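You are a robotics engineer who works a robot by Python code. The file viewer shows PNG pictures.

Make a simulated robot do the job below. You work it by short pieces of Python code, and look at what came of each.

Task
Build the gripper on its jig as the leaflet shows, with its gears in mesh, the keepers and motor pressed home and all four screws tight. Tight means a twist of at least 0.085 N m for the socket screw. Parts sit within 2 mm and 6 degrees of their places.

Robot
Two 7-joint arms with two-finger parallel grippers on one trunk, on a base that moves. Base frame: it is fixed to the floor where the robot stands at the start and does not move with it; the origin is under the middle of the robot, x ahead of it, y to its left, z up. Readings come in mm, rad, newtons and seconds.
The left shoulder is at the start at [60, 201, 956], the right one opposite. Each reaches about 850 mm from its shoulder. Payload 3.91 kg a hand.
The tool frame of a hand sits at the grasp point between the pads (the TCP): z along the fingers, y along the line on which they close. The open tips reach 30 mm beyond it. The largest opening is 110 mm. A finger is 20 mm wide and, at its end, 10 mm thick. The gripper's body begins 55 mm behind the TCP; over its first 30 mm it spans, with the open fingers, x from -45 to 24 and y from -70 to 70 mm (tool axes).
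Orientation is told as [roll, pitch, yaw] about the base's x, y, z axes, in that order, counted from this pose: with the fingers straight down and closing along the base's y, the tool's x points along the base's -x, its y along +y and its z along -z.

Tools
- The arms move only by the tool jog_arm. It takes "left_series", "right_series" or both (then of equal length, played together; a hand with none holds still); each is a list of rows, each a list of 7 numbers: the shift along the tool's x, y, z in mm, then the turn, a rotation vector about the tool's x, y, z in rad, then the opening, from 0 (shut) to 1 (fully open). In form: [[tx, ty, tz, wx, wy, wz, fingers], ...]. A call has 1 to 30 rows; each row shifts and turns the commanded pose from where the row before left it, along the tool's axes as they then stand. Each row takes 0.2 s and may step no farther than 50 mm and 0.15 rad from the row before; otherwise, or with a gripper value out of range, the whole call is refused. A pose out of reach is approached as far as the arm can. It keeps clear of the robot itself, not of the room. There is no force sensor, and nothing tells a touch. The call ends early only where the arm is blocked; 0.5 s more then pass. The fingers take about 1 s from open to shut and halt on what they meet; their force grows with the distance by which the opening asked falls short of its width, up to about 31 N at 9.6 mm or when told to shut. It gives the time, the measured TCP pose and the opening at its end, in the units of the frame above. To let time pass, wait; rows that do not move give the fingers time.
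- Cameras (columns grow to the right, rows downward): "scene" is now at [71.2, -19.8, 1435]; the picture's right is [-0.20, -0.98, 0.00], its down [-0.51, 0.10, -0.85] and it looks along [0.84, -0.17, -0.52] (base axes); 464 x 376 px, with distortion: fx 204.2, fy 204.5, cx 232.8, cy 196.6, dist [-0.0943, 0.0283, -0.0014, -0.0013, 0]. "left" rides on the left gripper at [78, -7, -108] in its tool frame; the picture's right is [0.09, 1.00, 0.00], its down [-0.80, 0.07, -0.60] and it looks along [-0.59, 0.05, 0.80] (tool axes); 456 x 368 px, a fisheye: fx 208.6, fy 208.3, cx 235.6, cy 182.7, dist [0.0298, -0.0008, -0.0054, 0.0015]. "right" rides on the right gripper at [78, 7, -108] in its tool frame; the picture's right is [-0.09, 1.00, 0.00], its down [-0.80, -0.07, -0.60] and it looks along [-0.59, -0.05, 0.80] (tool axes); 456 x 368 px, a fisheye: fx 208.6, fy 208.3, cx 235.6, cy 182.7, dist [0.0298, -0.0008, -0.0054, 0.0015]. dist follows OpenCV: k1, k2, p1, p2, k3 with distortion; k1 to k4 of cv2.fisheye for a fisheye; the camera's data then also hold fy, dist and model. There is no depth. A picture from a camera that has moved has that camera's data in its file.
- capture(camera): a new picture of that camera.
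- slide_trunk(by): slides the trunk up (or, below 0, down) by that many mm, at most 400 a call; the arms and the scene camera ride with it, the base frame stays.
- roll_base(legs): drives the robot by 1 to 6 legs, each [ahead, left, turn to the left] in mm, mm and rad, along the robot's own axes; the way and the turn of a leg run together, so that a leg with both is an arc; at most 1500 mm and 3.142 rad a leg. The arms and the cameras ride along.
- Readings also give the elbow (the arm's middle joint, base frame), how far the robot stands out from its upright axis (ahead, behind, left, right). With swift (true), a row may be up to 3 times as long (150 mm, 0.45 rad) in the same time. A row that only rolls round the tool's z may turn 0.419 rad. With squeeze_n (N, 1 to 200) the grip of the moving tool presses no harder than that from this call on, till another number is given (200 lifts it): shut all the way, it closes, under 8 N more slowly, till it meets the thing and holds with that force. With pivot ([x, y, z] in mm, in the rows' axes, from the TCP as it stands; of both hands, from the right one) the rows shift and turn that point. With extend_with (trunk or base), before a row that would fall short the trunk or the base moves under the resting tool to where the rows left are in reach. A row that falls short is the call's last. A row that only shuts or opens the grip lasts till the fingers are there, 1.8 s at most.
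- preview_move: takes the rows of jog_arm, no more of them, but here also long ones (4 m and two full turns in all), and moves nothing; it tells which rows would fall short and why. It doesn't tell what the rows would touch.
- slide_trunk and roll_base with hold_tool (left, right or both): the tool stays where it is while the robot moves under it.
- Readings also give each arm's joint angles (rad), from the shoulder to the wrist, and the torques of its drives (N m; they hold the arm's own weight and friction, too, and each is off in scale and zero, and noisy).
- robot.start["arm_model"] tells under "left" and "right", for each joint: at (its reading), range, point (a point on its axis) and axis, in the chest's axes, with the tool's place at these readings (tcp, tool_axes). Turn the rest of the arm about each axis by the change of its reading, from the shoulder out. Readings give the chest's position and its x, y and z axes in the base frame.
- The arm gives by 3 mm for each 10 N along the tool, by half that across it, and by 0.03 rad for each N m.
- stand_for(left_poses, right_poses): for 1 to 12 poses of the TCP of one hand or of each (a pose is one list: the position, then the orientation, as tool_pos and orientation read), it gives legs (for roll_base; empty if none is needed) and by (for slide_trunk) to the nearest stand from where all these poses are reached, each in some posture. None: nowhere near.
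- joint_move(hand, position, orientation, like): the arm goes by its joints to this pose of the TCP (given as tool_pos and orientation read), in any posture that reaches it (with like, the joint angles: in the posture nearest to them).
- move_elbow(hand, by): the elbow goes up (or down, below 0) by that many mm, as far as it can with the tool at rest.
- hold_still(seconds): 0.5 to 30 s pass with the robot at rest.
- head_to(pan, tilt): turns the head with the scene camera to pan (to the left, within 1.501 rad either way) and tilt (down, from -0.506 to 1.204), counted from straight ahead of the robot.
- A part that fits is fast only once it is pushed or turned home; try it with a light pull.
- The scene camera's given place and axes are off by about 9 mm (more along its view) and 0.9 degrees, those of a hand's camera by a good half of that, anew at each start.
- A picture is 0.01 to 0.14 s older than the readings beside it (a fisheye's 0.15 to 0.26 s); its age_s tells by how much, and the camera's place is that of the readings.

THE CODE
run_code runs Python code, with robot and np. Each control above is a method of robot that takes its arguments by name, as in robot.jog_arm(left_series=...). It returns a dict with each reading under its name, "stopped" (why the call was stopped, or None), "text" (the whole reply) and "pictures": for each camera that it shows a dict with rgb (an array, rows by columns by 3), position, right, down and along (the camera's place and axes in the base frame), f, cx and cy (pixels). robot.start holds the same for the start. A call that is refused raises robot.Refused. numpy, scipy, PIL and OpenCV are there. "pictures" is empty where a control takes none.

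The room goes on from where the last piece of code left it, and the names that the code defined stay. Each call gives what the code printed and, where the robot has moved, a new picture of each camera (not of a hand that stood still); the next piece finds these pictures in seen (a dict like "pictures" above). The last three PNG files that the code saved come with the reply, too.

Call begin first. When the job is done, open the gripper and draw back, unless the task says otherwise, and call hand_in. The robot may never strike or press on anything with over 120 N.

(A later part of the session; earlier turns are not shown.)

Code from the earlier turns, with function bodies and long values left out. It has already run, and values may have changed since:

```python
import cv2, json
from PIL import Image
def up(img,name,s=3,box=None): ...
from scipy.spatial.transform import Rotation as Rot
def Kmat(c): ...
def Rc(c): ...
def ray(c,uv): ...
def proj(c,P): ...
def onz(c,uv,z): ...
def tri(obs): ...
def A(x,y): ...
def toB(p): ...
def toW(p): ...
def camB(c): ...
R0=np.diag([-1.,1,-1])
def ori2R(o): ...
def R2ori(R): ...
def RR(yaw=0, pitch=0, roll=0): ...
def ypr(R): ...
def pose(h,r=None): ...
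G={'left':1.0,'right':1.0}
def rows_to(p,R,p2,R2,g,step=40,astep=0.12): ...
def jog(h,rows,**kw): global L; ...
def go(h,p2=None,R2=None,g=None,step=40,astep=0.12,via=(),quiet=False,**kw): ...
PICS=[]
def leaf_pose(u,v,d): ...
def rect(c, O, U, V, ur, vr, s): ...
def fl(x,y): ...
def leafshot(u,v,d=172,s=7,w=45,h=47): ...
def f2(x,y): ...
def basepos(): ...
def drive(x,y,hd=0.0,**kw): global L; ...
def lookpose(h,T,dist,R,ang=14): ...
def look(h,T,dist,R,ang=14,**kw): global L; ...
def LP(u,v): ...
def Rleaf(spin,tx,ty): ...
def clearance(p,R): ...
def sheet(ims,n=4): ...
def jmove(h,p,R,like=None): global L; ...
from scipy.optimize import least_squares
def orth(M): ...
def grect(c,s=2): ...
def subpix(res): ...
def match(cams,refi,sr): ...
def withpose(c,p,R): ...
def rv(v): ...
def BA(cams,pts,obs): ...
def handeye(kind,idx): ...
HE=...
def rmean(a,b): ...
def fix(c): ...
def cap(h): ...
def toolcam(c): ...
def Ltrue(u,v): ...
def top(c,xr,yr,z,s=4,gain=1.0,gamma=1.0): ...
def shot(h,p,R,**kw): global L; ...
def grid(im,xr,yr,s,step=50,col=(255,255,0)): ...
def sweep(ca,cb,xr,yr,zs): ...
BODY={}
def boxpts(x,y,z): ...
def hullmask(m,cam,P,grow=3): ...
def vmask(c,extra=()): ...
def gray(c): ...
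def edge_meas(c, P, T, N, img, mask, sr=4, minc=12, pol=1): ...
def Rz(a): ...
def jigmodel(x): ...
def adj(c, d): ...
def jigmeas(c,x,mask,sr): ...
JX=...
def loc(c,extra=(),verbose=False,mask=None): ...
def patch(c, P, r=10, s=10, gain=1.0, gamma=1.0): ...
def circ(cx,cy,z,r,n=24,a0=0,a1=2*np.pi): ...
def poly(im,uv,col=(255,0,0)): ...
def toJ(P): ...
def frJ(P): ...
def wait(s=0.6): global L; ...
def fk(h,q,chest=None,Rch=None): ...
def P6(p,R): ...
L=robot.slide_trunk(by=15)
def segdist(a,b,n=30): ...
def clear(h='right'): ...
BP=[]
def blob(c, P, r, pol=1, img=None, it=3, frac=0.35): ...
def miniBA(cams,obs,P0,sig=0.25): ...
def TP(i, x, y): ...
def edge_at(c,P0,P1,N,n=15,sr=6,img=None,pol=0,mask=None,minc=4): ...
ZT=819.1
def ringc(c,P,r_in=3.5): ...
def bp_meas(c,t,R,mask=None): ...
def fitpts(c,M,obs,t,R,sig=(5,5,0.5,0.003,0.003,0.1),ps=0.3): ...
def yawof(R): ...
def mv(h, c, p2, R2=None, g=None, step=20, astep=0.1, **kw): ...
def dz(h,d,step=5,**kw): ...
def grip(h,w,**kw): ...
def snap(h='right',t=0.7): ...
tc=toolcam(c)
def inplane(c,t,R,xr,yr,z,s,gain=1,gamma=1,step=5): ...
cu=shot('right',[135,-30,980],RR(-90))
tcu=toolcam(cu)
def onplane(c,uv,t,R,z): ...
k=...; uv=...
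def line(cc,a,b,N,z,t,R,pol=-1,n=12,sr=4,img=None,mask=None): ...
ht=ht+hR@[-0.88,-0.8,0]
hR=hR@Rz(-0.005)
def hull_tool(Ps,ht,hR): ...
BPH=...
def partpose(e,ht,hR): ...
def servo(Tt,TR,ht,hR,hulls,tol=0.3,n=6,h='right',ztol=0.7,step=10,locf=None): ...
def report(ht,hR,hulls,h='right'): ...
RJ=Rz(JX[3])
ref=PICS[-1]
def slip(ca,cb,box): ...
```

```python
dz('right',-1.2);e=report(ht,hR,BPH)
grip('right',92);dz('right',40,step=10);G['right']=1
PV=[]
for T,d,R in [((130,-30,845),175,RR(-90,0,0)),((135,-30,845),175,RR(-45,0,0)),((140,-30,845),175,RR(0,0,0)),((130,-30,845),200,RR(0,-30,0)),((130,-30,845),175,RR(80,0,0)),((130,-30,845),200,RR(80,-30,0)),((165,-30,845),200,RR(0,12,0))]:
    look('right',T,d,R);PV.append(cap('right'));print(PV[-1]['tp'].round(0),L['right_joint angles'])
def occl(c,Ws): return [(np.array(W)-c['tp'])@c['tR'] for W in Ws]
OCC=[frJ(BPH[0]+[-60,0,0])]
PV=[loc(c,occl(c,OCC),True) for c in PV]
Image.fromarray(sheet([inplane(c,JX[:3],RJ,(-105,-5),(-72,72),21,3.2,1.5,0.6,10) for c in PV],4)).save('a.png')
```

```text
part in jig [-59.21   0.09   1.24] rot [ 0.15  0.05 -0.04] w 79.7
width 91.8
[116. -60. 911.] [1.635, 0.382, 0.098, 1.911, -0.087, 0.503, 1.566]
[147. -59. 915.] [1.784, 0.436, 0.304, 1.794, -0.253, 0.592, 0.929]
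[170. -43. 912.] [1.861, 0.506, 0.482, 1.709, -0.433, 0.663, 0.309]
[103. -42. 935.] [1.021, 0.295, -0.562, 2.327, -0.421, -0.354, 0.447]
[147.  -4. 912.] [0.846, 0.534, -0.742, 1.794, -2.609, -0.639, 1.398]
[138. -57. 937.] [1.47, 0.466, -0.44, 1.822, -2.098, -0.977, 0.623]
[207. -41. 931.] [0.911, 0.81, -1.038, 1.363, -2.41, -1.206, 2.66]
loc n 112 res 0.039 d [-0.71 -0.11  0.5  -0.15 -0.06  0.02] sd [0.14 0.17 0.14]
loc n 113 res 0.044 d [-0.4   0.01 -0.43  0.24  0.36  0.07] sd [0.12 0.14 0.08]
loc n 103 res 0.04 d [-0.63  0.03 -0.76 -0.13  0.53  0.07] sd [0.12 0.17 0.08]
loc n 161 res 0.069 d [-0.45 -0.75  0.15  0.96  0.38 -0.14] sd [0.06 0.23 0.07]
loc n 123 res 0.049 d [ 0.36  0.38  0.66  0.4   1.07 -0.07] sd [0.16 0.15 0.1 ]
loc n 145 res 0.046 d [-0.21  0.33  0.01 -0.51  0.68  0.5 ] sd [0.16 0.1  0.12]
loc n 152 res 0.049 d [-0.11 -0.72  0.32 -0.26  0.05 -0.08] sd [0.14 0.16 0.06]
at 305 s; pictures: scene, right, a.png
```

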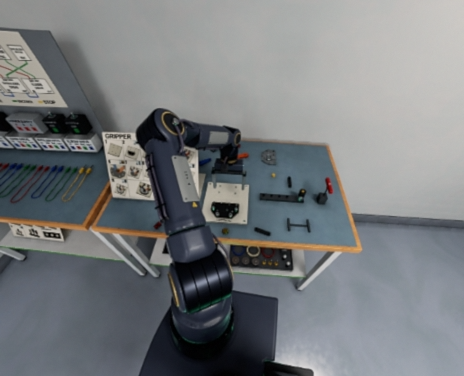

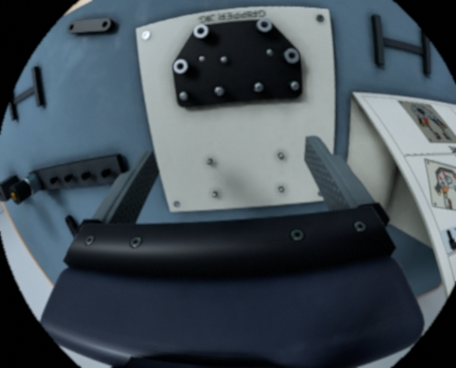

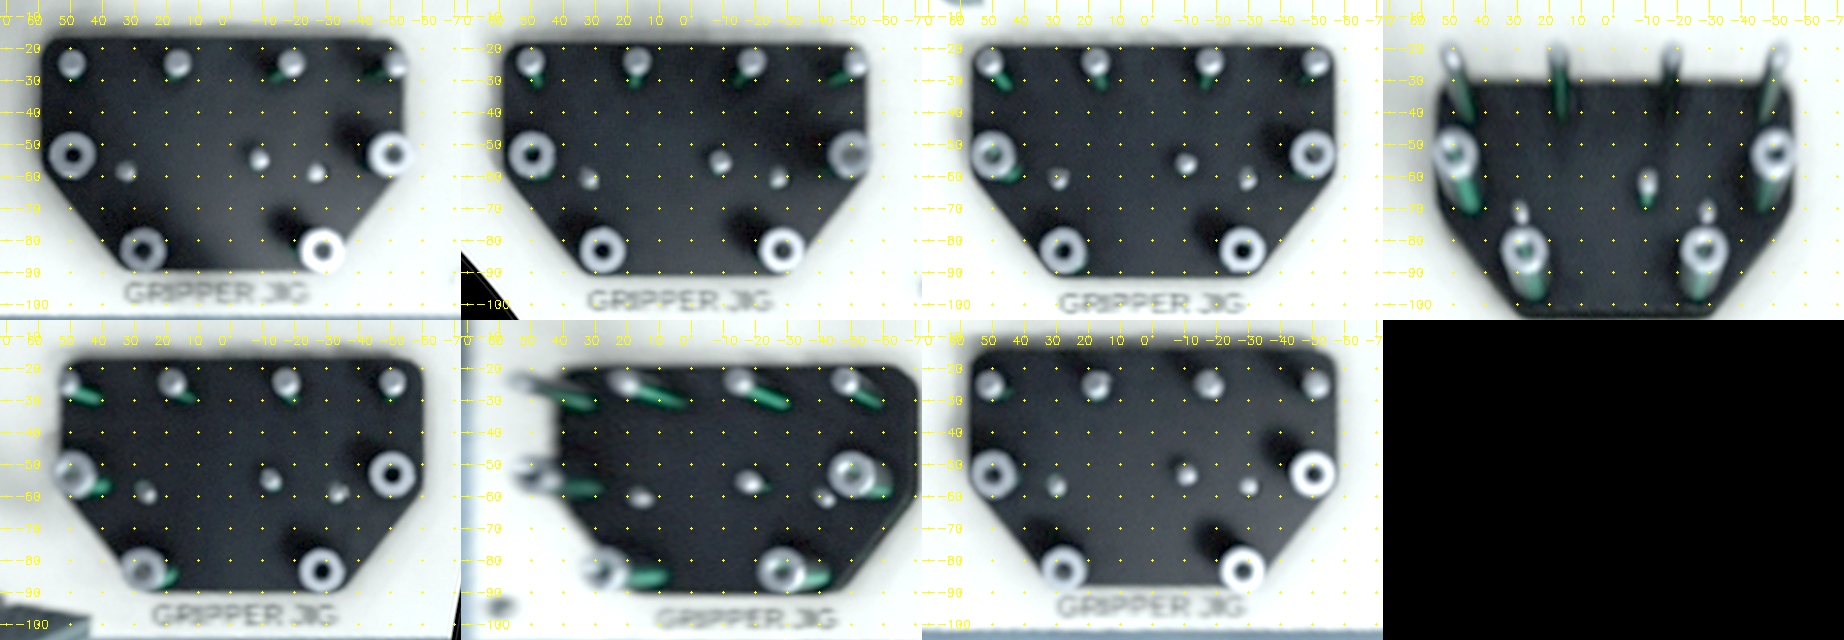

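```python
clear()
go('right',[150,-120,1060],RR(0,0,0));clear()
jmove('right',[160,-130,1150],RR(0,0,0),[1.7,0.1,0,1.5,0,1.3,0]);clear()
def circ_meas(c,C,r,pol=1,n=20,sr=2,img=None,mask=None,minc=10,R=None,arc=None):
    R=np.eye(3) if R is None else R
    a=np.linspace(0,2*np.pi,n,endpoint=False) if arc is None else np.linspace(*arc,n)
    N=np.c_[np.cos(a),np.sin(a),0*a]@R.T;T=np.c_[-np.sin(a),np.cos(a),0*a]@R.T
    I,E,nn,K=edge_meas(c,np.array(C)+r*N,T,N,gray(c) if img is None else img,vmask(c) if mask is None else mask,sr,minc,pol)
    return N[I],E,nn,K
def fitcirc(cams,C,r,pol=1,sr=2,imgf=None,fixz=False,minc=10,sel=None,masks=None):
    C=np.array(C,float)
    for it in range(3):
        M=[circ_meas(c,C,r,pol,sr=sr if it==0 else min(sr,1.5),img=None if imgf is None else imgf(c),minc=minc,mask=None if masks is None else masks[i]) for i,c in enumerate(cams)]
        if sel is not None:
            M=[tuple(a[sel(c,C,m[0])] for a in m) for c,m in zip(cams,M)]
        z0=C[2]
        f=lambda x:np.r_[np.concatenate([((proj(c,x[:3]+x[3]*N)-E)*nn).sum(1) for c,(N,E,nn,K) in zip(cams,M)]),(x[2]-z0)*(100 if fixz else 0.01)]
        s=least_squares(f,np.r_[C,r],loss='cauchy',f_scale=0.25);C=s.x[:3];r=s.x[3]
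    return C,r,len(s.fun)-1,np.median(abs(s.fun))
good=[PV[i] for i in(0,1,2,4,6)]
for P in[(-53,50,21),(-53,-50,21),(-83,28,21),(-83,-28,21)]:
    C,r,n,m=fitcirc(PV,frJ(P),7);print('post',toJ(C).round(2),round(r,2),n,round(m,2))
    C,r,n,m=fitcirc(good,C,2.6,-1);print('  hole',toJ(C).round(2),round(r,2),n,round(m,2))
for P in[(-25,50,24),(-25,17.5,24),(-25,-17.5,24),(-25,-50,24),(-54,-10.4,15)]:
    C,r,n,m=fitcirc(good,frJ(P),3.8 if P[2]>20 else 3);print('pin',toJ(C).round(2),round(r,2),n,round(m,2))
```

```text
sh [-256.  -34. 1140.] el [  18.   93. 1293.] wr [ 249.  -42. 1132.] leaflet dist upper/fore/hand [357, 156, 138] q [0.911, 0.81, -1.038, 1.363, -2.41, -1.206, 2.66] chest z 1140.3
right at [ 149.5 -122.2 1059.6] ypr [ 0.1 -0.2  0.2] err [-0.5 -2.2 -0.4] [ 0.2 -0.2  0.1] w 109.7
sh [-256.  -34. 1139.] el [ -62.   63. 1397.] wr [ 149. -124. 1264.] leaflet dist upper/fore/hand [485, 324, 250] q [0.642, 0.435, -1.447, 1.682, -2.489, -1.129, 2.407] chest z 1138.4
jm [ 160.  -129.9 1150.1] [0.1 0.1 0.1] [1.66, 0.052, -0.101, 1.482, 0.073, 1.264, -0.288] None
sh [-257.  -34. 1138.] el [-125.  -47. 1449.] wr [ 160. -132. 1355.] leaflet dist upper/fore/hand [528, 382, 278] q [1.66, 0.052, -0.101, 1.482, 0.073, 1.264, -0.288] chest z 1138.3
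post [-53.31  49.75  20.7 ] 6.87 116 0.22
  hole [-53.43  49.63  21.28] 2.73 96 0.18
post [-53.18 -50.38  20.68] 6.69 127 0.18
  hole [-53.25 -50.46  21.32] 2.92 97 0.14
post [-83.25  27.82  20.51] 6.69 117 0.2
  hole [-83.37  27.77  21.19] 2.85 100 0.17
post [-83.12 -28.32  20.92] 6.49 140 0.24
  hole [-83.27 -28.35  21.46] 2.96 100 0.14
pin [-25.16  49.9   24.34] 3.8 92 0.19
pin [-25.06  17.31  24.18] 3.81 100 0.15
pin [-25.11 -17.73  24.09] 3.68 100 0.16
pin [-25.1  -50.49  23.32] 3.43 90 0.2
pin [-54.93 -11.11  13.26] 2.67 94 0.24
at 312 s; pictures: scene, right
```

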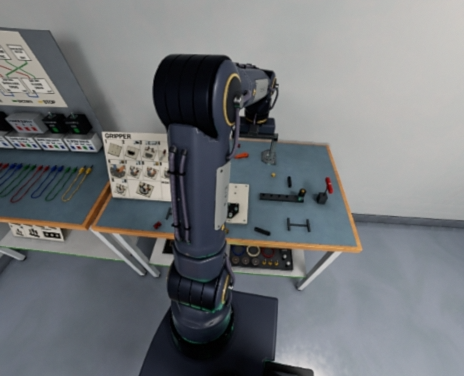

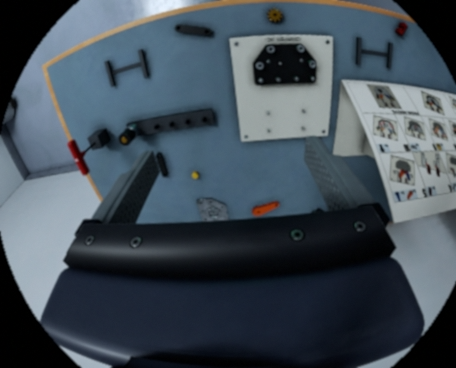

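```python
PL_POST=np.array([[-53.3,49.7,21],[-53.2,-50.4,21],[-83.3,27.8,21],[-83.2,-28.3,21]])
PL_PIN=np.array([[-25.1,49.8,25],[-25.1,17.3,25],[-25.1,-17.7,25],[-25.1,-50.3,25]])
H85=np.radians(85)
def goside(y):
    bp=basepos()[0]
    if bp[0]<-300: drive(-320,y,H85)
    drive(-262,y,H85)
go('right',[140,-33,1190],RR(0));goside(130);clear()
go('right',[500,170,1170],RR(0));go('right',[520,170,1020],RR(0,-5));clear()
FV=[]
FV.append(shot('right',[565,215,905],RR(0,-10,0)));clear()
FV.append(shot('right',[570,240,895],RR(70,-5,0)));clear()
FV.append(shot('right',[570,200,895],RR(-60,-5,0)));clear()
FV.append(shot('right',[570,80,895],RR(-60,-5,0)));clear()
FV.append(shot('right',[565,95,905],RR(0,-10,0)));clear()
FV.append(shot('right',[570,110,895],RR(70,-5,0)));clear()
Image.fromarray(sheet([grid(top(c,(535,650),(yc-65,yc+65),835,4.6,1.6,0.7),(535,650),(yc-65,yc+65),4.6,10) for c,yc in zip(FV,[225]*3+[100]*3)],3)).save('a.png')
```

```text
right at [ 140.5  -33.9 1190.8] ypr [-0.1 -0.1 -0.2] err [ 0.5 -0.9  0.8] [-0.2 -0.1 -0.1] w 109.7
base (array([-321.207,  125.722]), 1.479) None
base (array([-261.638,  128.807]), 1.479) None
sh [ -56.  171. 1139.] el [  38.  160. 1463.] wr [ 342.  169. 1395.] leaflet dist upper/fore/hand [340, 311, 110] q [1.485, -0.068, 0.033, 1.51, -0.04, 1.351, 0.033] chest z 1138.3
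right at [ 503.1  169.6 1168.1] ypr [-0.1  0.2 -0.1] err [ 3.1 -0.4 -1.9] [-0.1  0.2 -0.1] w 109.7
right at [ 517.5  169.  1020.6] ypr [-0.2 -5.   0.2] err [-2.5 -1.   0.6] [ 0.2  0.  -0.2] w 109.7
sh [ -55.  172. 1138.] el [ 213.  163. 1345.] wr [ 501.  168. 1226.] leaflet dist upper/fore/hand [263, 202, 203] q [1.487, 0.562, 0.017, 1.051, -0.042, 1.093, 0.017] chest z 1137.8
sh [ -54.  171. 1138.] el [ 260.  187. 1262.] wr [ 531.  213. 1108.] leaflet dist upper/fore/hand [181, 129, 223] q [1.395, 0.85, -0.016, 0.888, -0.068, 0.881, 0.101] chest z 1138.1
sh [ -54.  171. 1138.] el [ 276.  173. 1210.] wr [ 564.  222. 1101.] leaflet dist upper/fore/hand [128, 104, 256] q [1.457, 1.007, 0.23, 0.593, -0.201, 1.171, -1.086] chest z 1138.1
sh [ -55.  171. 1139.] el [ 273.  205. 1216.] wr [ 562.  215. 1098.] leaflet dist upper/fore/hand [135, 107, 253] q [1.347, 0.997, -0.187, 0.62, 0.026, 1.147, 1.117] chest z 1139.0
sh [ -55.  171. 1139.] el [ 274.  143. 1215.] wr [ 559.   93. 1099.] leaflet dist upper/fore/hand [134, 106, 250] q [1.564, 0.993, -0.148, 0.613, 0.086, 1.134, 0.899] chest z 1139.0
sh [ -54.  171. 1141.] el [ 257.  118. 1259.] wr [ 529.   92. 1108.] leaflet dist upper/fore/hand [180, 126, 221] q [1.669, 0.862, 0.12, 0.869, -0.066, 0.888, -0.11] chest z 1140.6
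sh [ -54.  171. 1141.] el [ 271.  104. 1205.] wr [ 564.   92. 1099.] leaflet dist upper/fore/hand [125, 99, 255] q [1.7, 1.031, 0.333, 0.56, -0.213, 1.197, -1.293] chest z 1140.6
at 336 s; pictures: scene, right, left, a.png
```

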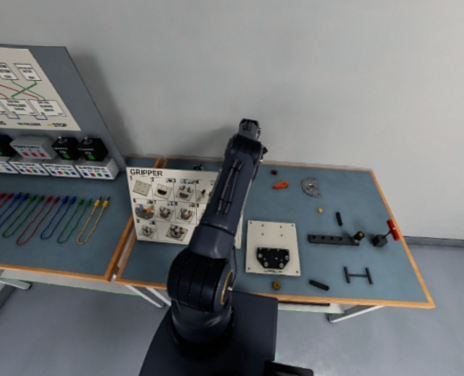

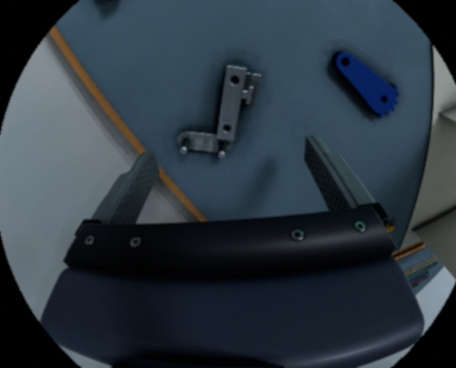

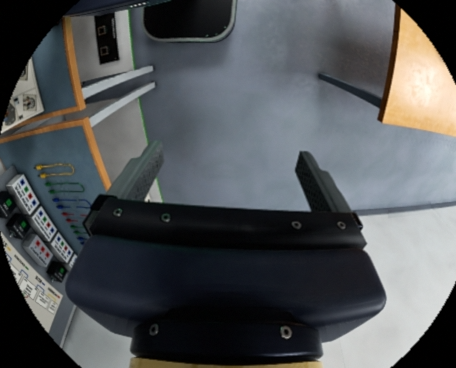

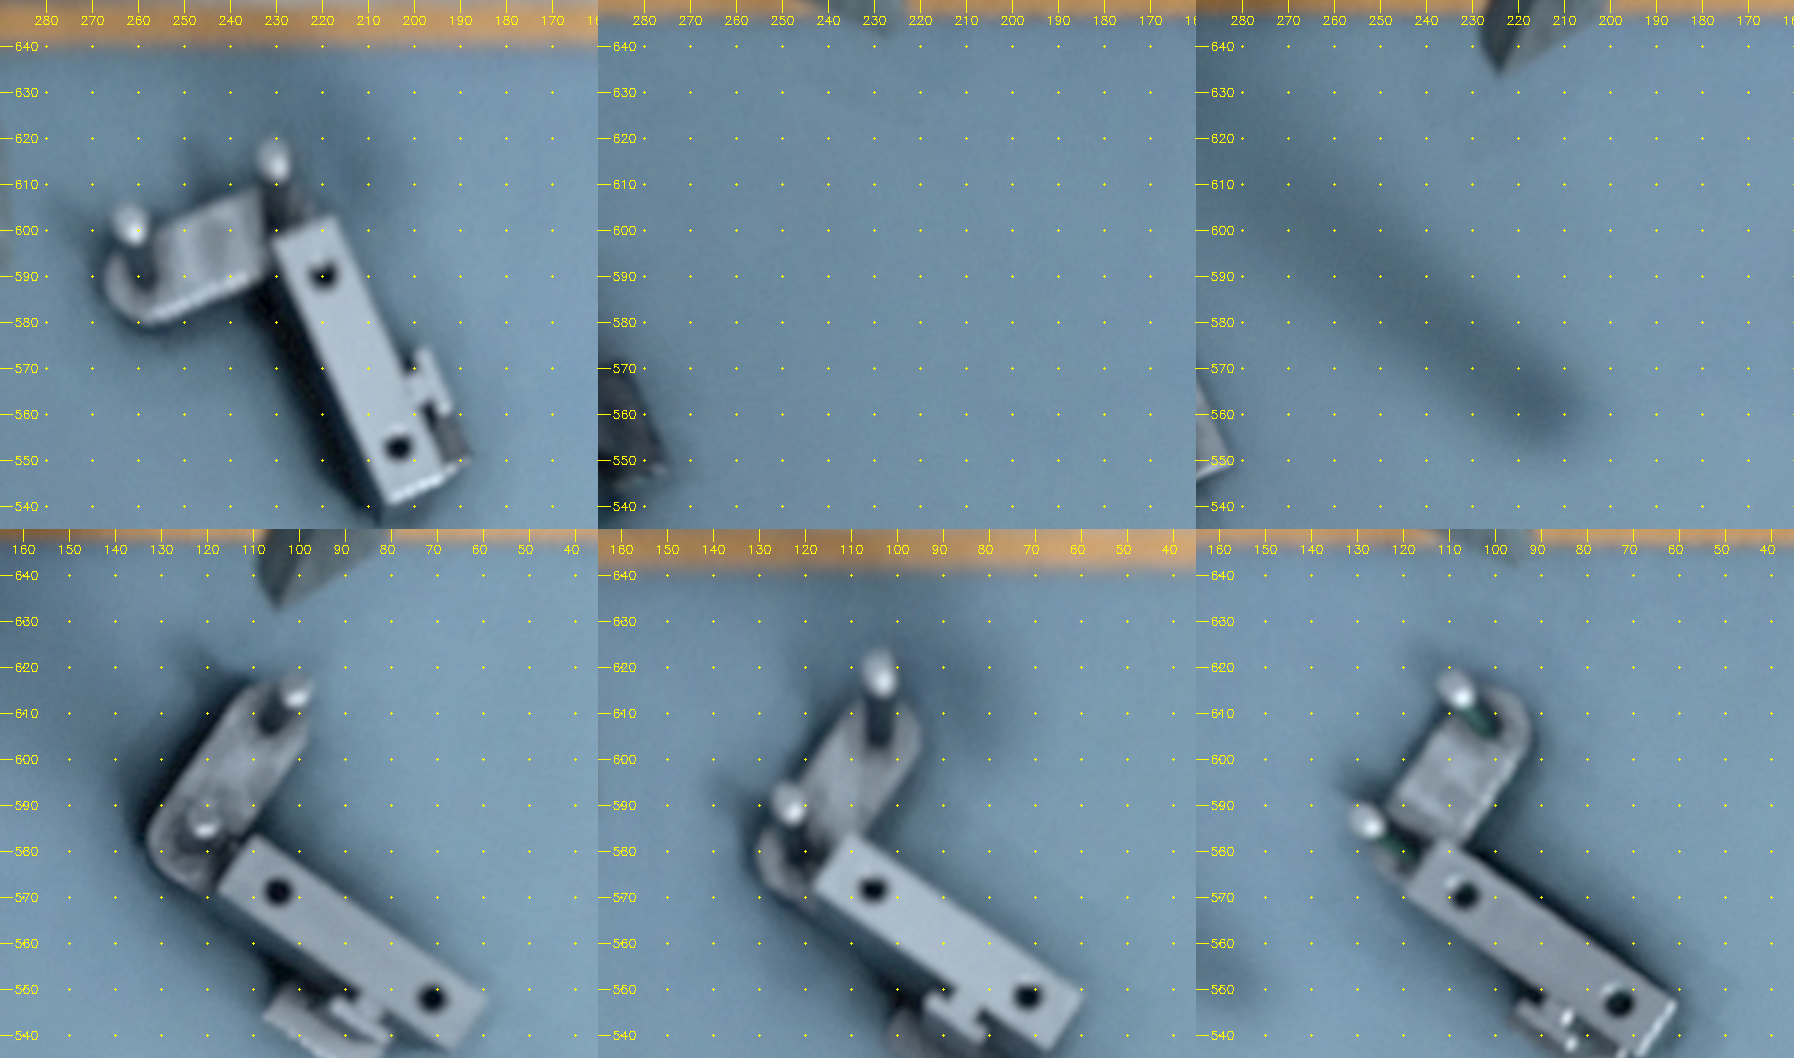

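```python
for c in FV: print(c['tp'].round(1),ypr(c['tR']).round(1),c['position'].round(1),c['age_s'])
Image.fromarray(sheet([cv2.resize(c['rgb'][:230],None,fx=1.3,fy=1.3) for c in FV],3)).save('a.png')
```

```text
[566.6 215.5 906.7] [  0.2 -10.2   0.1] [477.9 227.6 994.4] 0.156
[570.3 240.8 896. ] [70.  -4.9 -0. ] [531.  169.7 991.6] 0.18
[570.7 199.6 894.6] [-60.1  -5.1  -0.3] [541.9 275.9 989.7] 0.159
[569.1  80.  894.4] [-60.   -4.9   0.2] [539.7 155.5 990. ] 0.18
[564.9  94.2 905.7] [  0.1 -10.    0. ] [476.5 106.6 993.7] 0.171
[570.6 110.  895. ] [69.8 -4.9 -0.1] [530.9  39.1 990.5] 0.179
at 336 s; pictures: a.png
```

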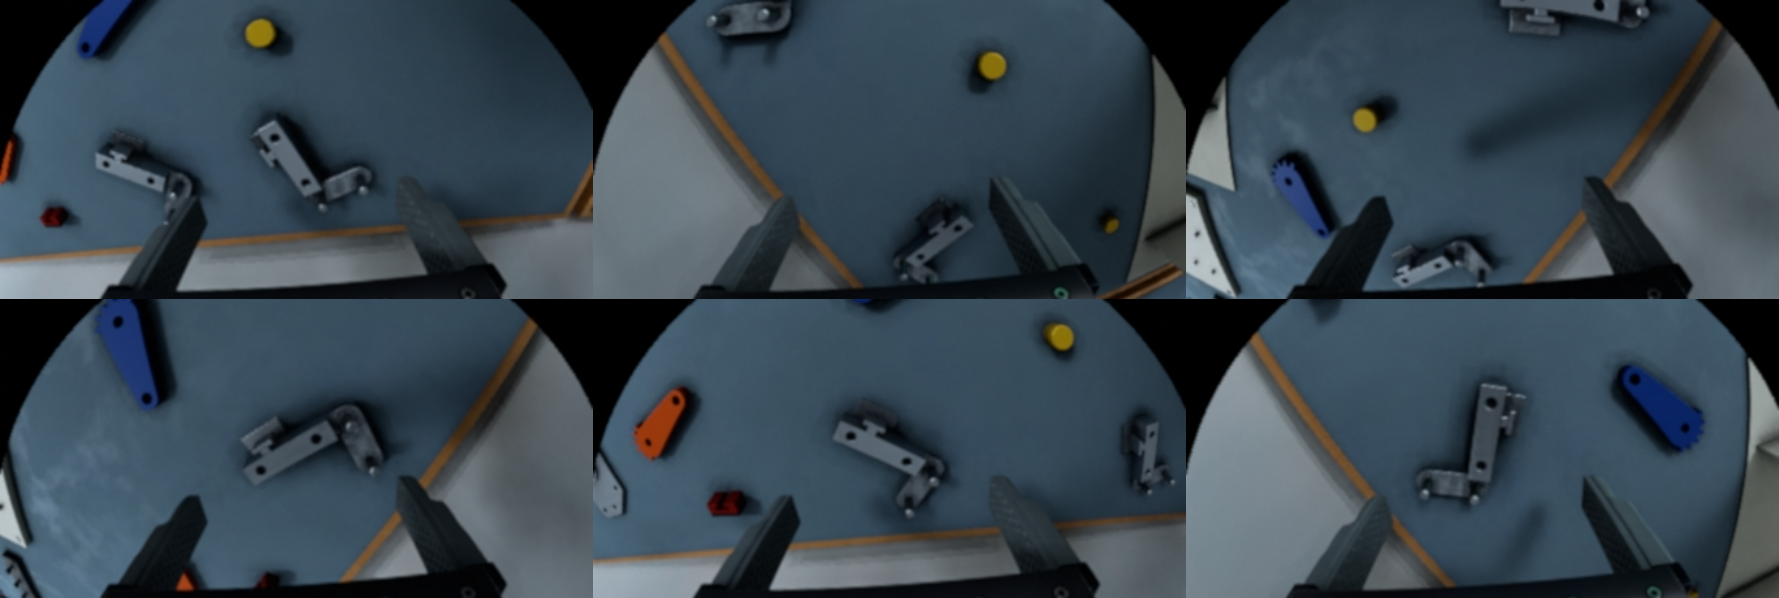

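```python
c=shot('right',[520,260,1000],RR(0,-5,0));clear()
xr,yr=(380,680),(30,520)
Image.fromarray(np.vstack([grid(top(k,xr,yr,830,2,1.6,0.7),xr,yr,2,50) for k in (BP[0],c)])).save('a.png')
```

```text
sh [ -55.  171. 1139.] el [ 222.  194. 1330.] wr [ 501.  258. 1205.] leaflet dist upper/fore/hand [250, 187, 202] q [1.325, 0.625, 0.049, 1.025, -0.154, 1.07, 0.229] chest z 1138.8
at 339 s; pictures: scene, right, a.png
```

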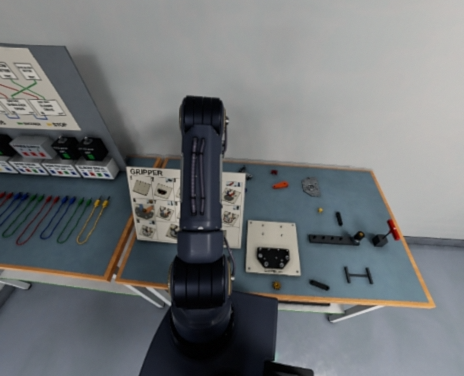

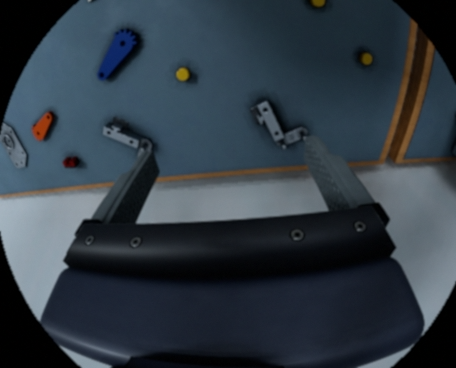

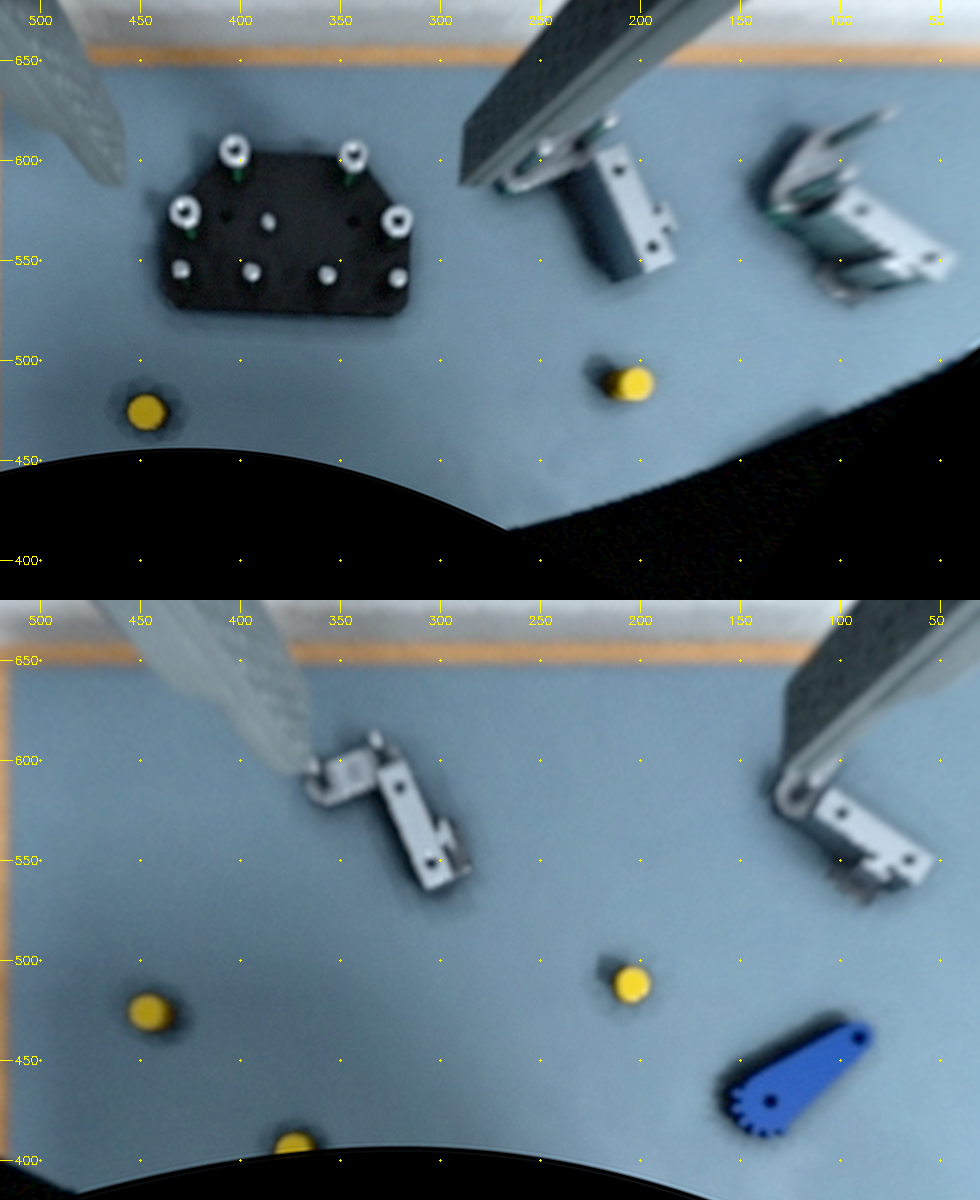

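```python
FB=FV[3:6]
def TPf(i,x,y): return proj(FB[i],[650-(y-529)/4.6,165-(x-598*i)/4.6,835])[0]
cl_=[[(278,892),(874,889),(1464,896)],[(432,998),(1028,996),(1619,1003)],[(205,824),(791,805),(1369,823)],[(296,692),(881,675),(1458,690)],
 [(257,836),(853,834),(1447,840)],[(217,887),(813,884),(1404,892)],[(486,1000),(1083,996),(1675,1006)],[(450,1051),(1046,1049),(1638,1057)]]
obs=[(i,j,TPf(i,*k[i])) for j,k in enumerate(cl_) for i in range(3)]
P0=np.array([tri([(FB[i],TPf(i,*k[i])) for i in range(3)])[0] for k in cl_])
FBc,P1=miniBA(FB,obs,P0)
v=P1[1]-P1[0];fa=np.arctan2(v[1],v[0]);fo=np.array([*P1[0,:2],ZT])
print(fo,np.degrees(fa));print(((P1-fo)@Rz(fa)).round(1))
Image.fromarray(sheet([inplane(c,fo,Rz(fa),(-40,60),(-35,50),z,6.5,1.6,0.7,10) for z in(18,8) for c in FBc],3)).save('a.png')
print([((c['position']-fo)@Rz(fa)).round(0) for c in FBc])
```

```text
BA res px 0.084 0.35
[570.109 105.183 819.1  ] -124.64006011481985
[[  0.    0.   18.7]
 [ 40.1   0.   18.7]
 [-21.4   1.2  24.7]
 [-21.5  33.8  25.1]
 [-10.5   7.7  17.6]
 [-11.3  -6.5  18.4]
 [ 50.    6.3  18.6]
 [ 49.8  -7.1  18.5]]
[array([-24., -54., 172.]), array([ 52., -78., 175.]), array([ 76.,   6., 171.])]
at 339 s; pictures: a.png
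```

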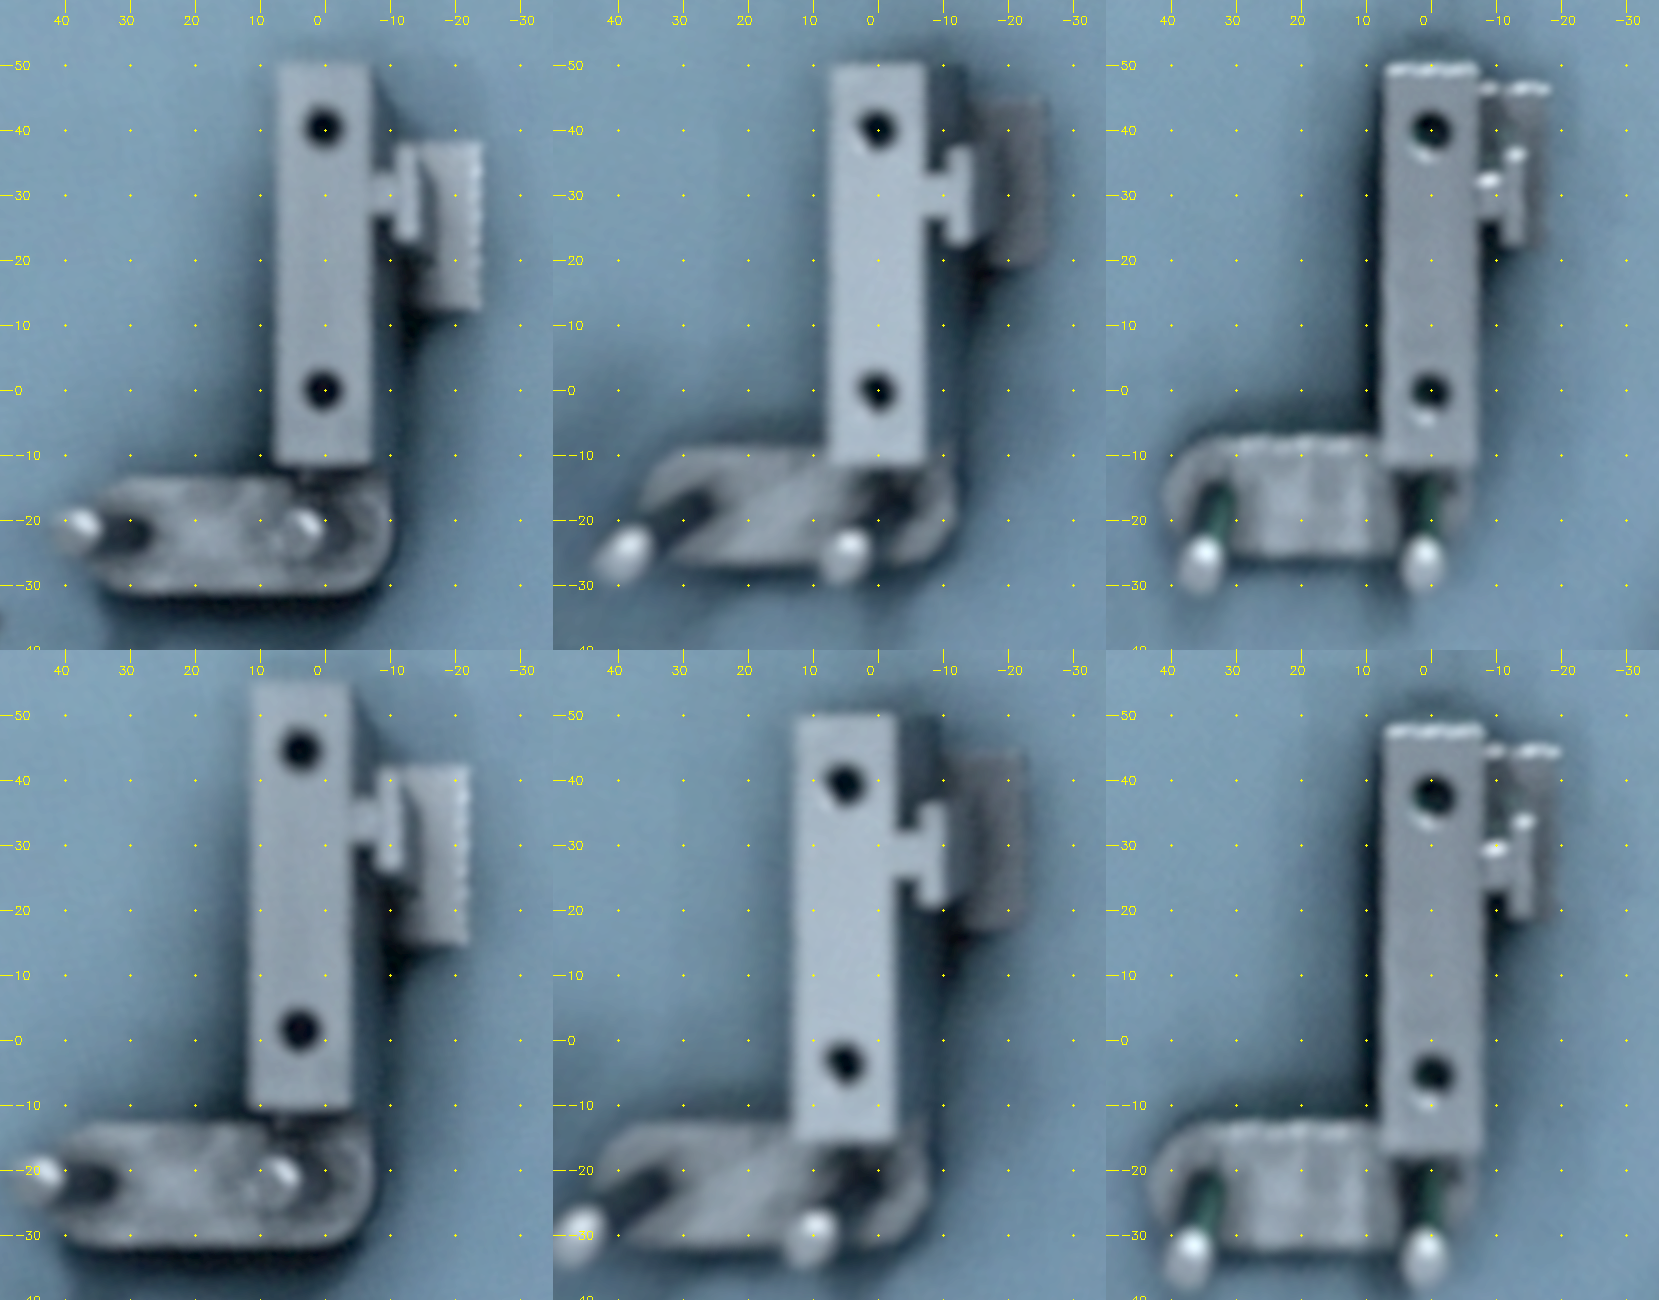

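```python
def seg(a,b,z,pol=1,sp=3,sil=0):
    # outward normal is to the right of a->b (counter-clockwise outline); sil=1: only if its side face is hidden
    a=np.array(a,float);b=np.array(b,float);l=np.linalg.norm(b-a);t=(b-a)/l;n=max(2,int(l/sp)+1)
    return np.array([[*(a+(b-a)*f),z,*t,0,t[1],-t[0],0,pol,sil] for f in np.linspace(0,1,n)])
def arc(cx,cy,z,r,pol=1,n=16,a0=0,a1=360,sil=0):
    A=np.radians(np.linspace(a0,a1,n,endpoint=(a1-a0)<360))
    return np.array([[cx+r*np.cos(a),cy+r*np.sin(a),z,-np.sin(a),np.cos(a),0,np.cos(a),np.sin(a),0,pol,sil] for a in A])
def xform(M,t,R):
    M=M.copy();M[:,:3]=M[:,:3]@R.T+t;M[:,3:6]=M[:,3:6]@R.T;M[:,6:9]=M[:,6:9]@R.T;return M
def mmeas(c,W,img,mask,sr,minc):
    d=c['position']-W[:,:3];d/=np.linalg.norm(d,axis=1)[:,None];f=(d*W[:,6:9]).sum(1)
    vis=(W[:,10]==0)|((W[:,10]==1)&(f<0.02))|((W[:,10]==2)&(f>0.05))
    out=[[],[],[]]
    for pol in(1,-1,0):
        k=np.where(vis&(W[:,9]==pol))[0]
        if len(k)==0: continue
        I,E,n,C=edge_meas(c,W[k,:3],W[k,3:6],W[k,6:9],img,mask,sr,minc,pol)
        out[0].append(k[I]);out[1].append(E);out[2].append(n)
    return [np.concatenate(o) for o in out]
def fitmodel(c,M,t,R,sig=(3,3,0.5,0.003,0.003,0.1),img=None,mask=None,srs=(4,2,1.5),minc=8,ps=0.25,quiet=False):
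    img=gray(c) if img is None else img;mask=vmask(c) if mask is None else mask;sig=np.array(sig,float);x=np.zeros(6)
    for sr in srs:
        I,E,n=mmeas(c,xform(M,t+x[:3],rv(x[3:])@R),img,mask,sr,minc)
        s=least_squares(lambda x:np.r_[((proj(c,M[I,:3]@(rv(x[3:])@R).T+t+x[:3])-E)*n).sum(1)/ps,x/sig],x,loss='soft_l1' if sr>2 else 'cauchy',x_scale=sig);x=s.x
    if not quiet: print('fit n %d/%d res %.2f'%(len(I),len(M),np.median(abs(s.fun[:-6]))*ps),'d',x[:3].round(2),np.degrees(x[3:]).round(2))
    return t+x[:3],rv(x[3:])@R
def overlay(c,W,P,r=40,s=6,gain=1.5,gamma=0.7):
    im,to,_=patch(c,P,r,s,gain,gamma)
    for q in to(W[:,:3]): cv2.circle(im,tuple(np.round(q*16).astype(int).tolist()),16,(255,0,0),-1,cv2.LINE_AA,4)
    return im
def multifit(cams,mf,x0,sigs,imgf=gray,srs=(3,1.5,1.5),minc=8,free_cams=True,masks=None):
    # mf(x) -> world model
    x0=np.array(x0,float);k=len(x0);n=len(cams);x=np.r_[x0,np.zeros(6*n if free_cams else 0)]
    def cc(x): return [adj(c,x[k+6*i:k+6*i+6]) for i,c in enumerate(cams)] if free_cams else cams
    ims=[imgf(c) for c in cams];ms=[vmask(c) for c in cams] if masks is None else masks
    for sr in srs:
        W=mf(x[:k]);Ms=[mmeas(c,W,im,m,sr,minc) for c,im,m in zip(cc(x),ims,ms)]
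        def f(x):
            W=mf(x[:k])
            return np.r_[np.concatenate([((proj(c,W[I,:3])-E)*nn).sum(1) for c,(I,E,nn) in zip(cc(x),Ms)])/0.25,(x[:k]-x0)/sigs,x[k:]/0.5]
        s=least_squares(f,x,loss='soft_l1');x=s.x
    print('multi n',[len(m[0]) for m in Ms],'res',np.median(abs(s.fun[:-len(x)]))*.25)
    return x[:k],cc(x)
def segn(a,b,z,n,pol=1,sil=0): return seg(a,b,z,pol,np.linalg.norm(np.subtract(b,a))/(n-0.5),sil)
def platem(x):
    xf,xr,yl,yr,z,yaw=x
    M=np.r_[segn((xf,-55),(xf,55),z,30,-1,1),segn((-20,yl),(-44,yl),z,8,-1,1),segn((xr,18),(xr,-18),z,12,-1,1),segn((-44,yr),(-20,yr),z,8,-1,1)]
    return xform(M,JX[:3],Rz(JX[3]+yaw))
xp,_=multifit(PV,platem,[-13.3,-93.3,61.7,-62.3,8,0],np.array([2,2,2,2,0.5,.01]),free_cams=False);print(xp)
def fingm(x,s=1):
    z,rh,w,x0,x1=x
    return np.r_[arc(0,0,z,rh,-1),arc(40,0,z,rh,-1),segn((x0+2,-w),(20 if s>0 else 48,-w),z,12,0),segn((48 if s>0 else 20,w),(x0+2,w),z,12,0),segn((x1,-5),(x1,5),z,5,0),segn((x0,5),(x0,-5),z,5,0)]
xf_,FBc=multifit(FB,lambda x:xform(fingm(x[3:]),np.array([x[0],x[1],ZT]),Rz(x[2])),[fo[0],fo[1],fa,18.6,2.75,7,-11,50],np.array([2,2,.05,2,1,1,1,1]));print(xf_)
for c in (FV[4],):
    img=gray(c);I,E,n,C=edge_at(c,[680,0,819],[680,150,819],[1,0,0],pol=0,sr=8);print(onz(c,E,ZT)[:,0].round(0))
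up(FV[5]['rgb'][:200,:200],'a.png',4)
```

```text
multi n [57, 58, 58, 37, 54, 48, 49] res 0.12227530593808159
[-13.13  -92.933  61.764 -62.19    7.529  -0.   ]
multi n [66, 66, 66] res 0.09373780096215366
[569.959 105.112  -2.18   18.919   2.862   7.149 -11.294  50.029]
[690. 688. 689. 688. 689. 688. 688. 687. 688. 687. 669. 687. 688. 686. 688.]
at 339 s; pictures: a.png
```

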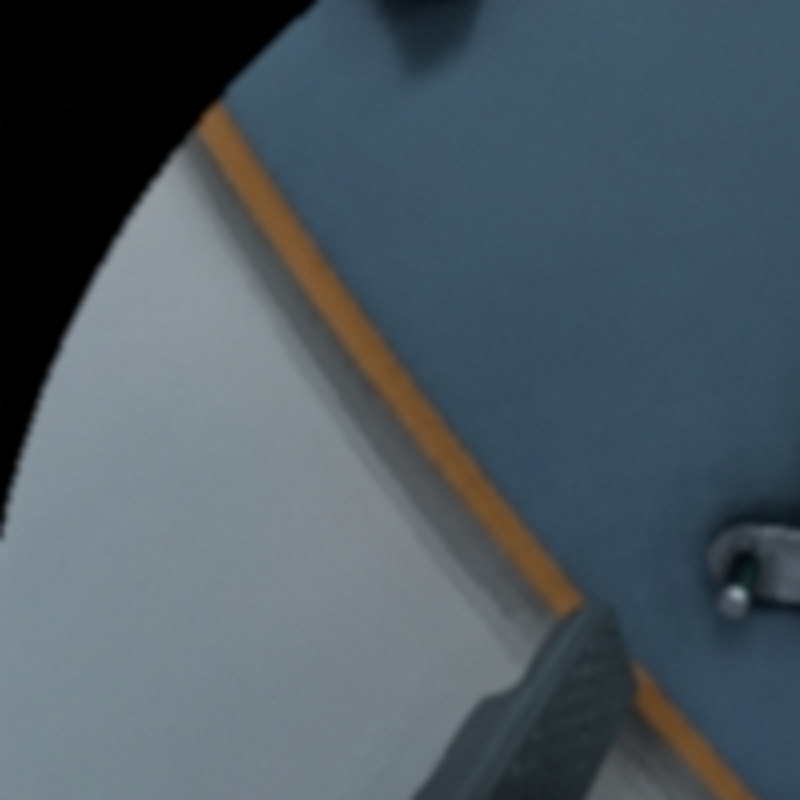

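```python
PLM=platem(xp)
def jigM():
    P,T,N=jigmodel(JX);return np.c_[P,T,N,np.ones(len(P)),np.zeros(len(P))]
MAP=np.r_[jigM(),PLM]
def loc(c,extra=(),verbose=False,mask=None):
    m=vmask(c,list(extra)+occl(c,OCC2)) if mask is None else mask
    d=np.zeros(6);img=gray(c)
    for it in range(2):
        I,E,n=mmeas(adj(c,d),MAP,img,m,4 if it==0 else 1.5,20)
        s=least_squares(lambda x:np.r_[((proj(adj(c,x),MAP[I,:3])-E)*n).sum(1)/0.25,x/0.5],d,loss='soft_l1');d=s.x
    e=adj(c,d);e['sd']=np.sqrt(np.diag(np.linalg.inv(s.jac.T@s.jac)));e['n']=len(I)
    if verbose: print('loc n',len(I),'res',round(np.median(abs(s.fun[:-6]))*.25,3),'d',d.round(2),'sd',e['sd'][:3].round(2))
    return e
OCC2=[frJ(boxpts((p[0]-5,p[0]+5),(p[1]-5,p[1]+5),(8,26))) for p in PL_PIN]+[frJ(boxpts((p[0]-7,p[0]+7),(p[1]-7,p[1]+7),(8,22))) for p in PL_POST]
FX=[19,2.86,7.15,-11.3,50]
FML=fingm(FX,1);FMR=fingm(FX,-1)
ft=np.array([xf_[0],xf_[1],ZT]);fR=Rz(xf_[2])
go('right',[540,100,920],RR(-20),step=30)
go('right',ft+fR@[7,0,0]+[0,0,36+35],RR(yawof(fR)),g=40/110);c=snap();clear()
ft,fR=fitmodel(c,FML,ft,fR);print(ft,yawof(fR))
Image.fromarray(overlay(c,xform(FML,ft,fR),ft+fR@[10,0,19],50)).save('a.png')
```

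```text
right at [537.8 100.2 919.7] ypr [-20.    0.5  -0.1] err [-2.2  0.2 -0.3] [0.1 0.5 0. ] w 109.7
right at [565.9  98.4 889.7] ypr [-125.1    0.3    0.1] err [-0.  -1.  -0.4] [ 0.2 -0.3 -0.2] w 39.7
sh [ -55.  171. 1139.] el [ 277.  154. 1201.] wr [ 565.   96. 1095.] leaflet dist upper/fore/hand [119, 97, 256] q [1.524, 1.035, -0.291, 0.55, 0.291, 1.223, 1.979] chest z 1138.8
fit n 66/66 res 0.12 d [-0.86 -1.07  0.01] [ 0.05 -0.03  0.09]
[569.095 104.04  819.11 ] -124.8122979634529
at 345 s; pictures: scene, right, a.png
```

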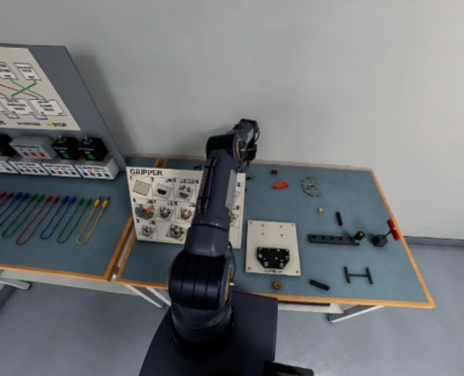

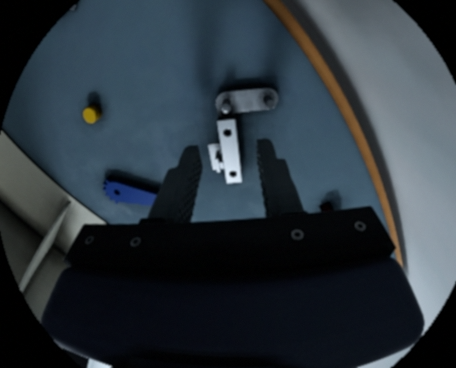

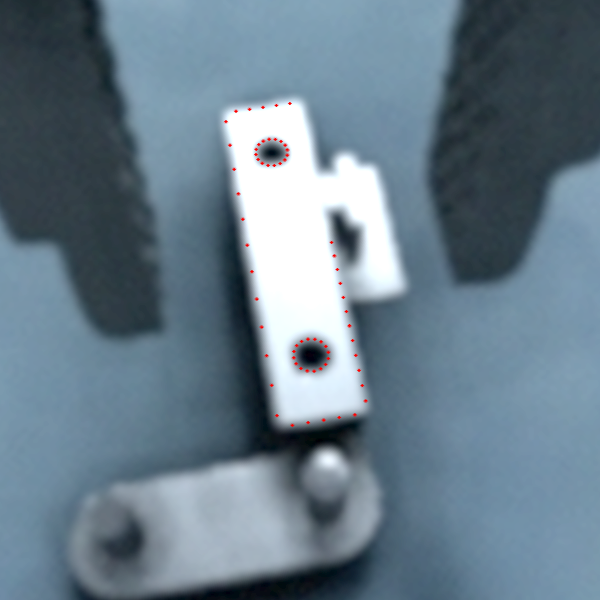

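```python
gp=ft+fR@[7,0,0]+[0,0,36];gR=RR(yawof(fR))
mv('right',c,gp,gR,step=8);c=snap();ft,fR=fitmodel(c,FML,ft,fR)
ht=c['tR'].T@(ft-c['tp']);hR=c['tR'].T@fR;print(ht)
grip('right',0);dz('right',30);c=snap()
ht[1]=0
ht,hR=fitmodel(toolcam(c),FML,ht,hR,sig=(2,1,0.4,0.005,0.01,0.02),mask=BODY['right']);print(ht,np.degrees(Rot.from_matrix(hR@R0).as_rotvec()))
Image.fromarray(overlay(toolcam(c),xform(FML,ht,hR),ht+hR@[10,0,19],50)).save('a.png')
```

```text
fit n 66/66 res 0.13 d [ 1.39  0.02 -0.14] [ 0.42 -0.03  0.01]
[ 7.234 -0.559 35.84 ]
width 13.5
fit n 59/66 res 0.19 d [-0.5   0.24  0.37] [0.03 0.21 0.44]
[ 6.735  0.236 36.209] [0.35  0.412 0.253]
at 352 s; pictures: scene, right, a.png
```

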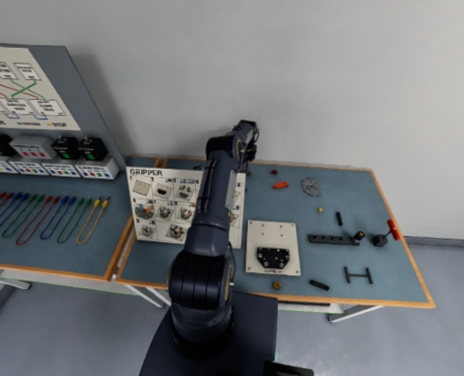

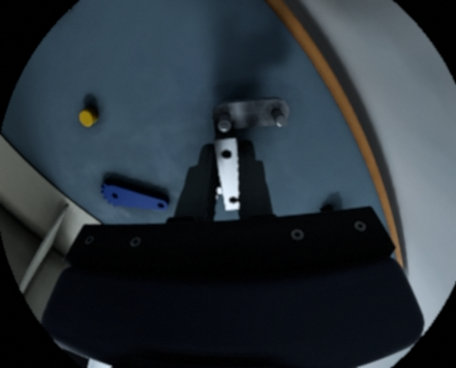

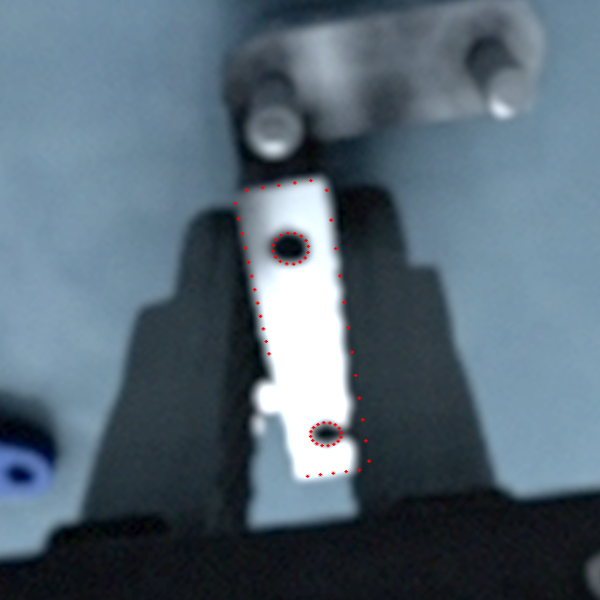

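```python
def unocc(M,t,R,c,margin=0.8):
    # keep the model points (tool frame pose t,R) that the robot's fingers do not hide
    P=M[:,:3]@R.T+t;C=HE[c['name']][0];w=max(c['w'],0)/2
    Q=P[:,None]+(C-P)[:,None]*np.linspace(0.03,0.7,60)[None,:,None]
    hid=((abs(Q[...,0])<10+margin)&(abs(Q[...,1])>w-margin)&(abs(Q[...,1])<w+22)&(Q[...,2]<30)).any(1)
    return M[~hid]
def inhand(c,M,ht,hR,sig=(2,1,0.3,0.003,0.006,0.02),**kw):
    t,R=fitmodel(toolcam(c),unocc(M,ht,hR,c),ht,hR,sig=sig,mask=BODY[c['name']],**kw)
    print('in hand',t.round(2),np.degrees(Rot.from_matrix(R0@R).as_rotvec()).round(2));return t,R
def trunk(z):
    global L
    L=robot.slide_trunk(by=float(z-L['chest position'][2]));print('chest z',L['chest position'][2],L['stopped'])
def out_of_back(yaw,mid=None):
    p,R=pose('right');sy=fk('right',L['right_joint angles'])[2][1][1]
    go('right',[min(p[0],490),p[1],1190],R,via=[([min(p[0],560),p[1],max(p[2],960)],None)],step=25,quiet=True)
    go('right',[340,sy,1200],RR(yaw),step=25,astep=0.1,via=[] if mid is None else [([420,sy,1200],RR(mid))]);clear()
def to_asm(y=-70,x=-460,z=980):
    drive(x,y,H85);trunk(z);print(pose('right')[0])
out_of_back(0);to_asm()
c=shot('right',frJ([53,38,36+25]),RR(0));clear()
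ht0=np.array([7.2,0,35.9]);hR0=R0.copy()
ht,hR=inhand(c,FML,ht0,hR0)
FH=lambda s:[boxpts((-11,50),(-7,7),(0,19)),boxpts((-31,-12),(-9*s,42*s),(0,27)),boxpts((16,44),(0,-21*s),(0,19))]
e=servo(frJ([46.4,38.15,10]),RJ,ht,hR,FH(1))
```

```text
right at [ 340.7  171.7 1200.4] ypr [0.2 0.3 0.1] err [0.7 0.7 0.4] [0.1 0.3 0.2] w 13.4
sh [ -56.  171. 1137.] el [  35.  155. 1463.] wr [ 341.  168. 1405.] leaflet dist upper/fore/hand [339, 321, 118] q [1.297, -0.079, -0.14, 1.487, -0.054, 1.391, 0.04] chest z 1137.3
base (array([-455.824,  -67.418]), 1.48) None
chest z 980.4 None
[ 144.443  -24.914 1044.9  ]
sh [-250.  -26.  980.] el [ -40.  -14. 1245.] wr [ 233.    5. 1096.] leaflet dist upper/fore/hand [397, 114, 90] q [1.279, 0.328, -0.148, 1.398, -0.007, 1.072, 0.07] chest z 980.4
fit n 31/39 res 0.20 d [0.3  0.74 0.  ] [ 0.02 -0.08  0.51]
in hand [ 7.5   0.74 35.9 ] [-0.02 -0.08 -0.51]
 err [-1.27 -0.67 14.41] deg [ 0.01 -0.02 -0.51] sd [0.14 0.11 0.11]
 err [ 0.47  0.12 -0.7 ] deg [-0.01  0.01 -0.  ] sd [0.13 0.09 0.1 ]
 err [ 0.43 -0.47  0.17] deg [-0.01  0.01 -0.01] sd [0.12 0.08 0.09]
 err [ 0.14  0.43 -0.11] deg [-0.    0.02 -0.02] sd [0.12 0.09 0.1 ]
 err [-1.   -0.19 -0.24] deg [-0.01 -0.01 -0.01] sd [0.13 0.09 0.1 ]
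 err [0.43 0.37 0.36] deg [-0.03 -0.01 -0.  ] sd [0.13 0.08 0.09]
 err [ 0.35 -0.18  0.23] deg [-0.02  0.01  0.01] sd [0.13 0.09 0.1 ]
at 374 s; pictures: scene, right, left
```

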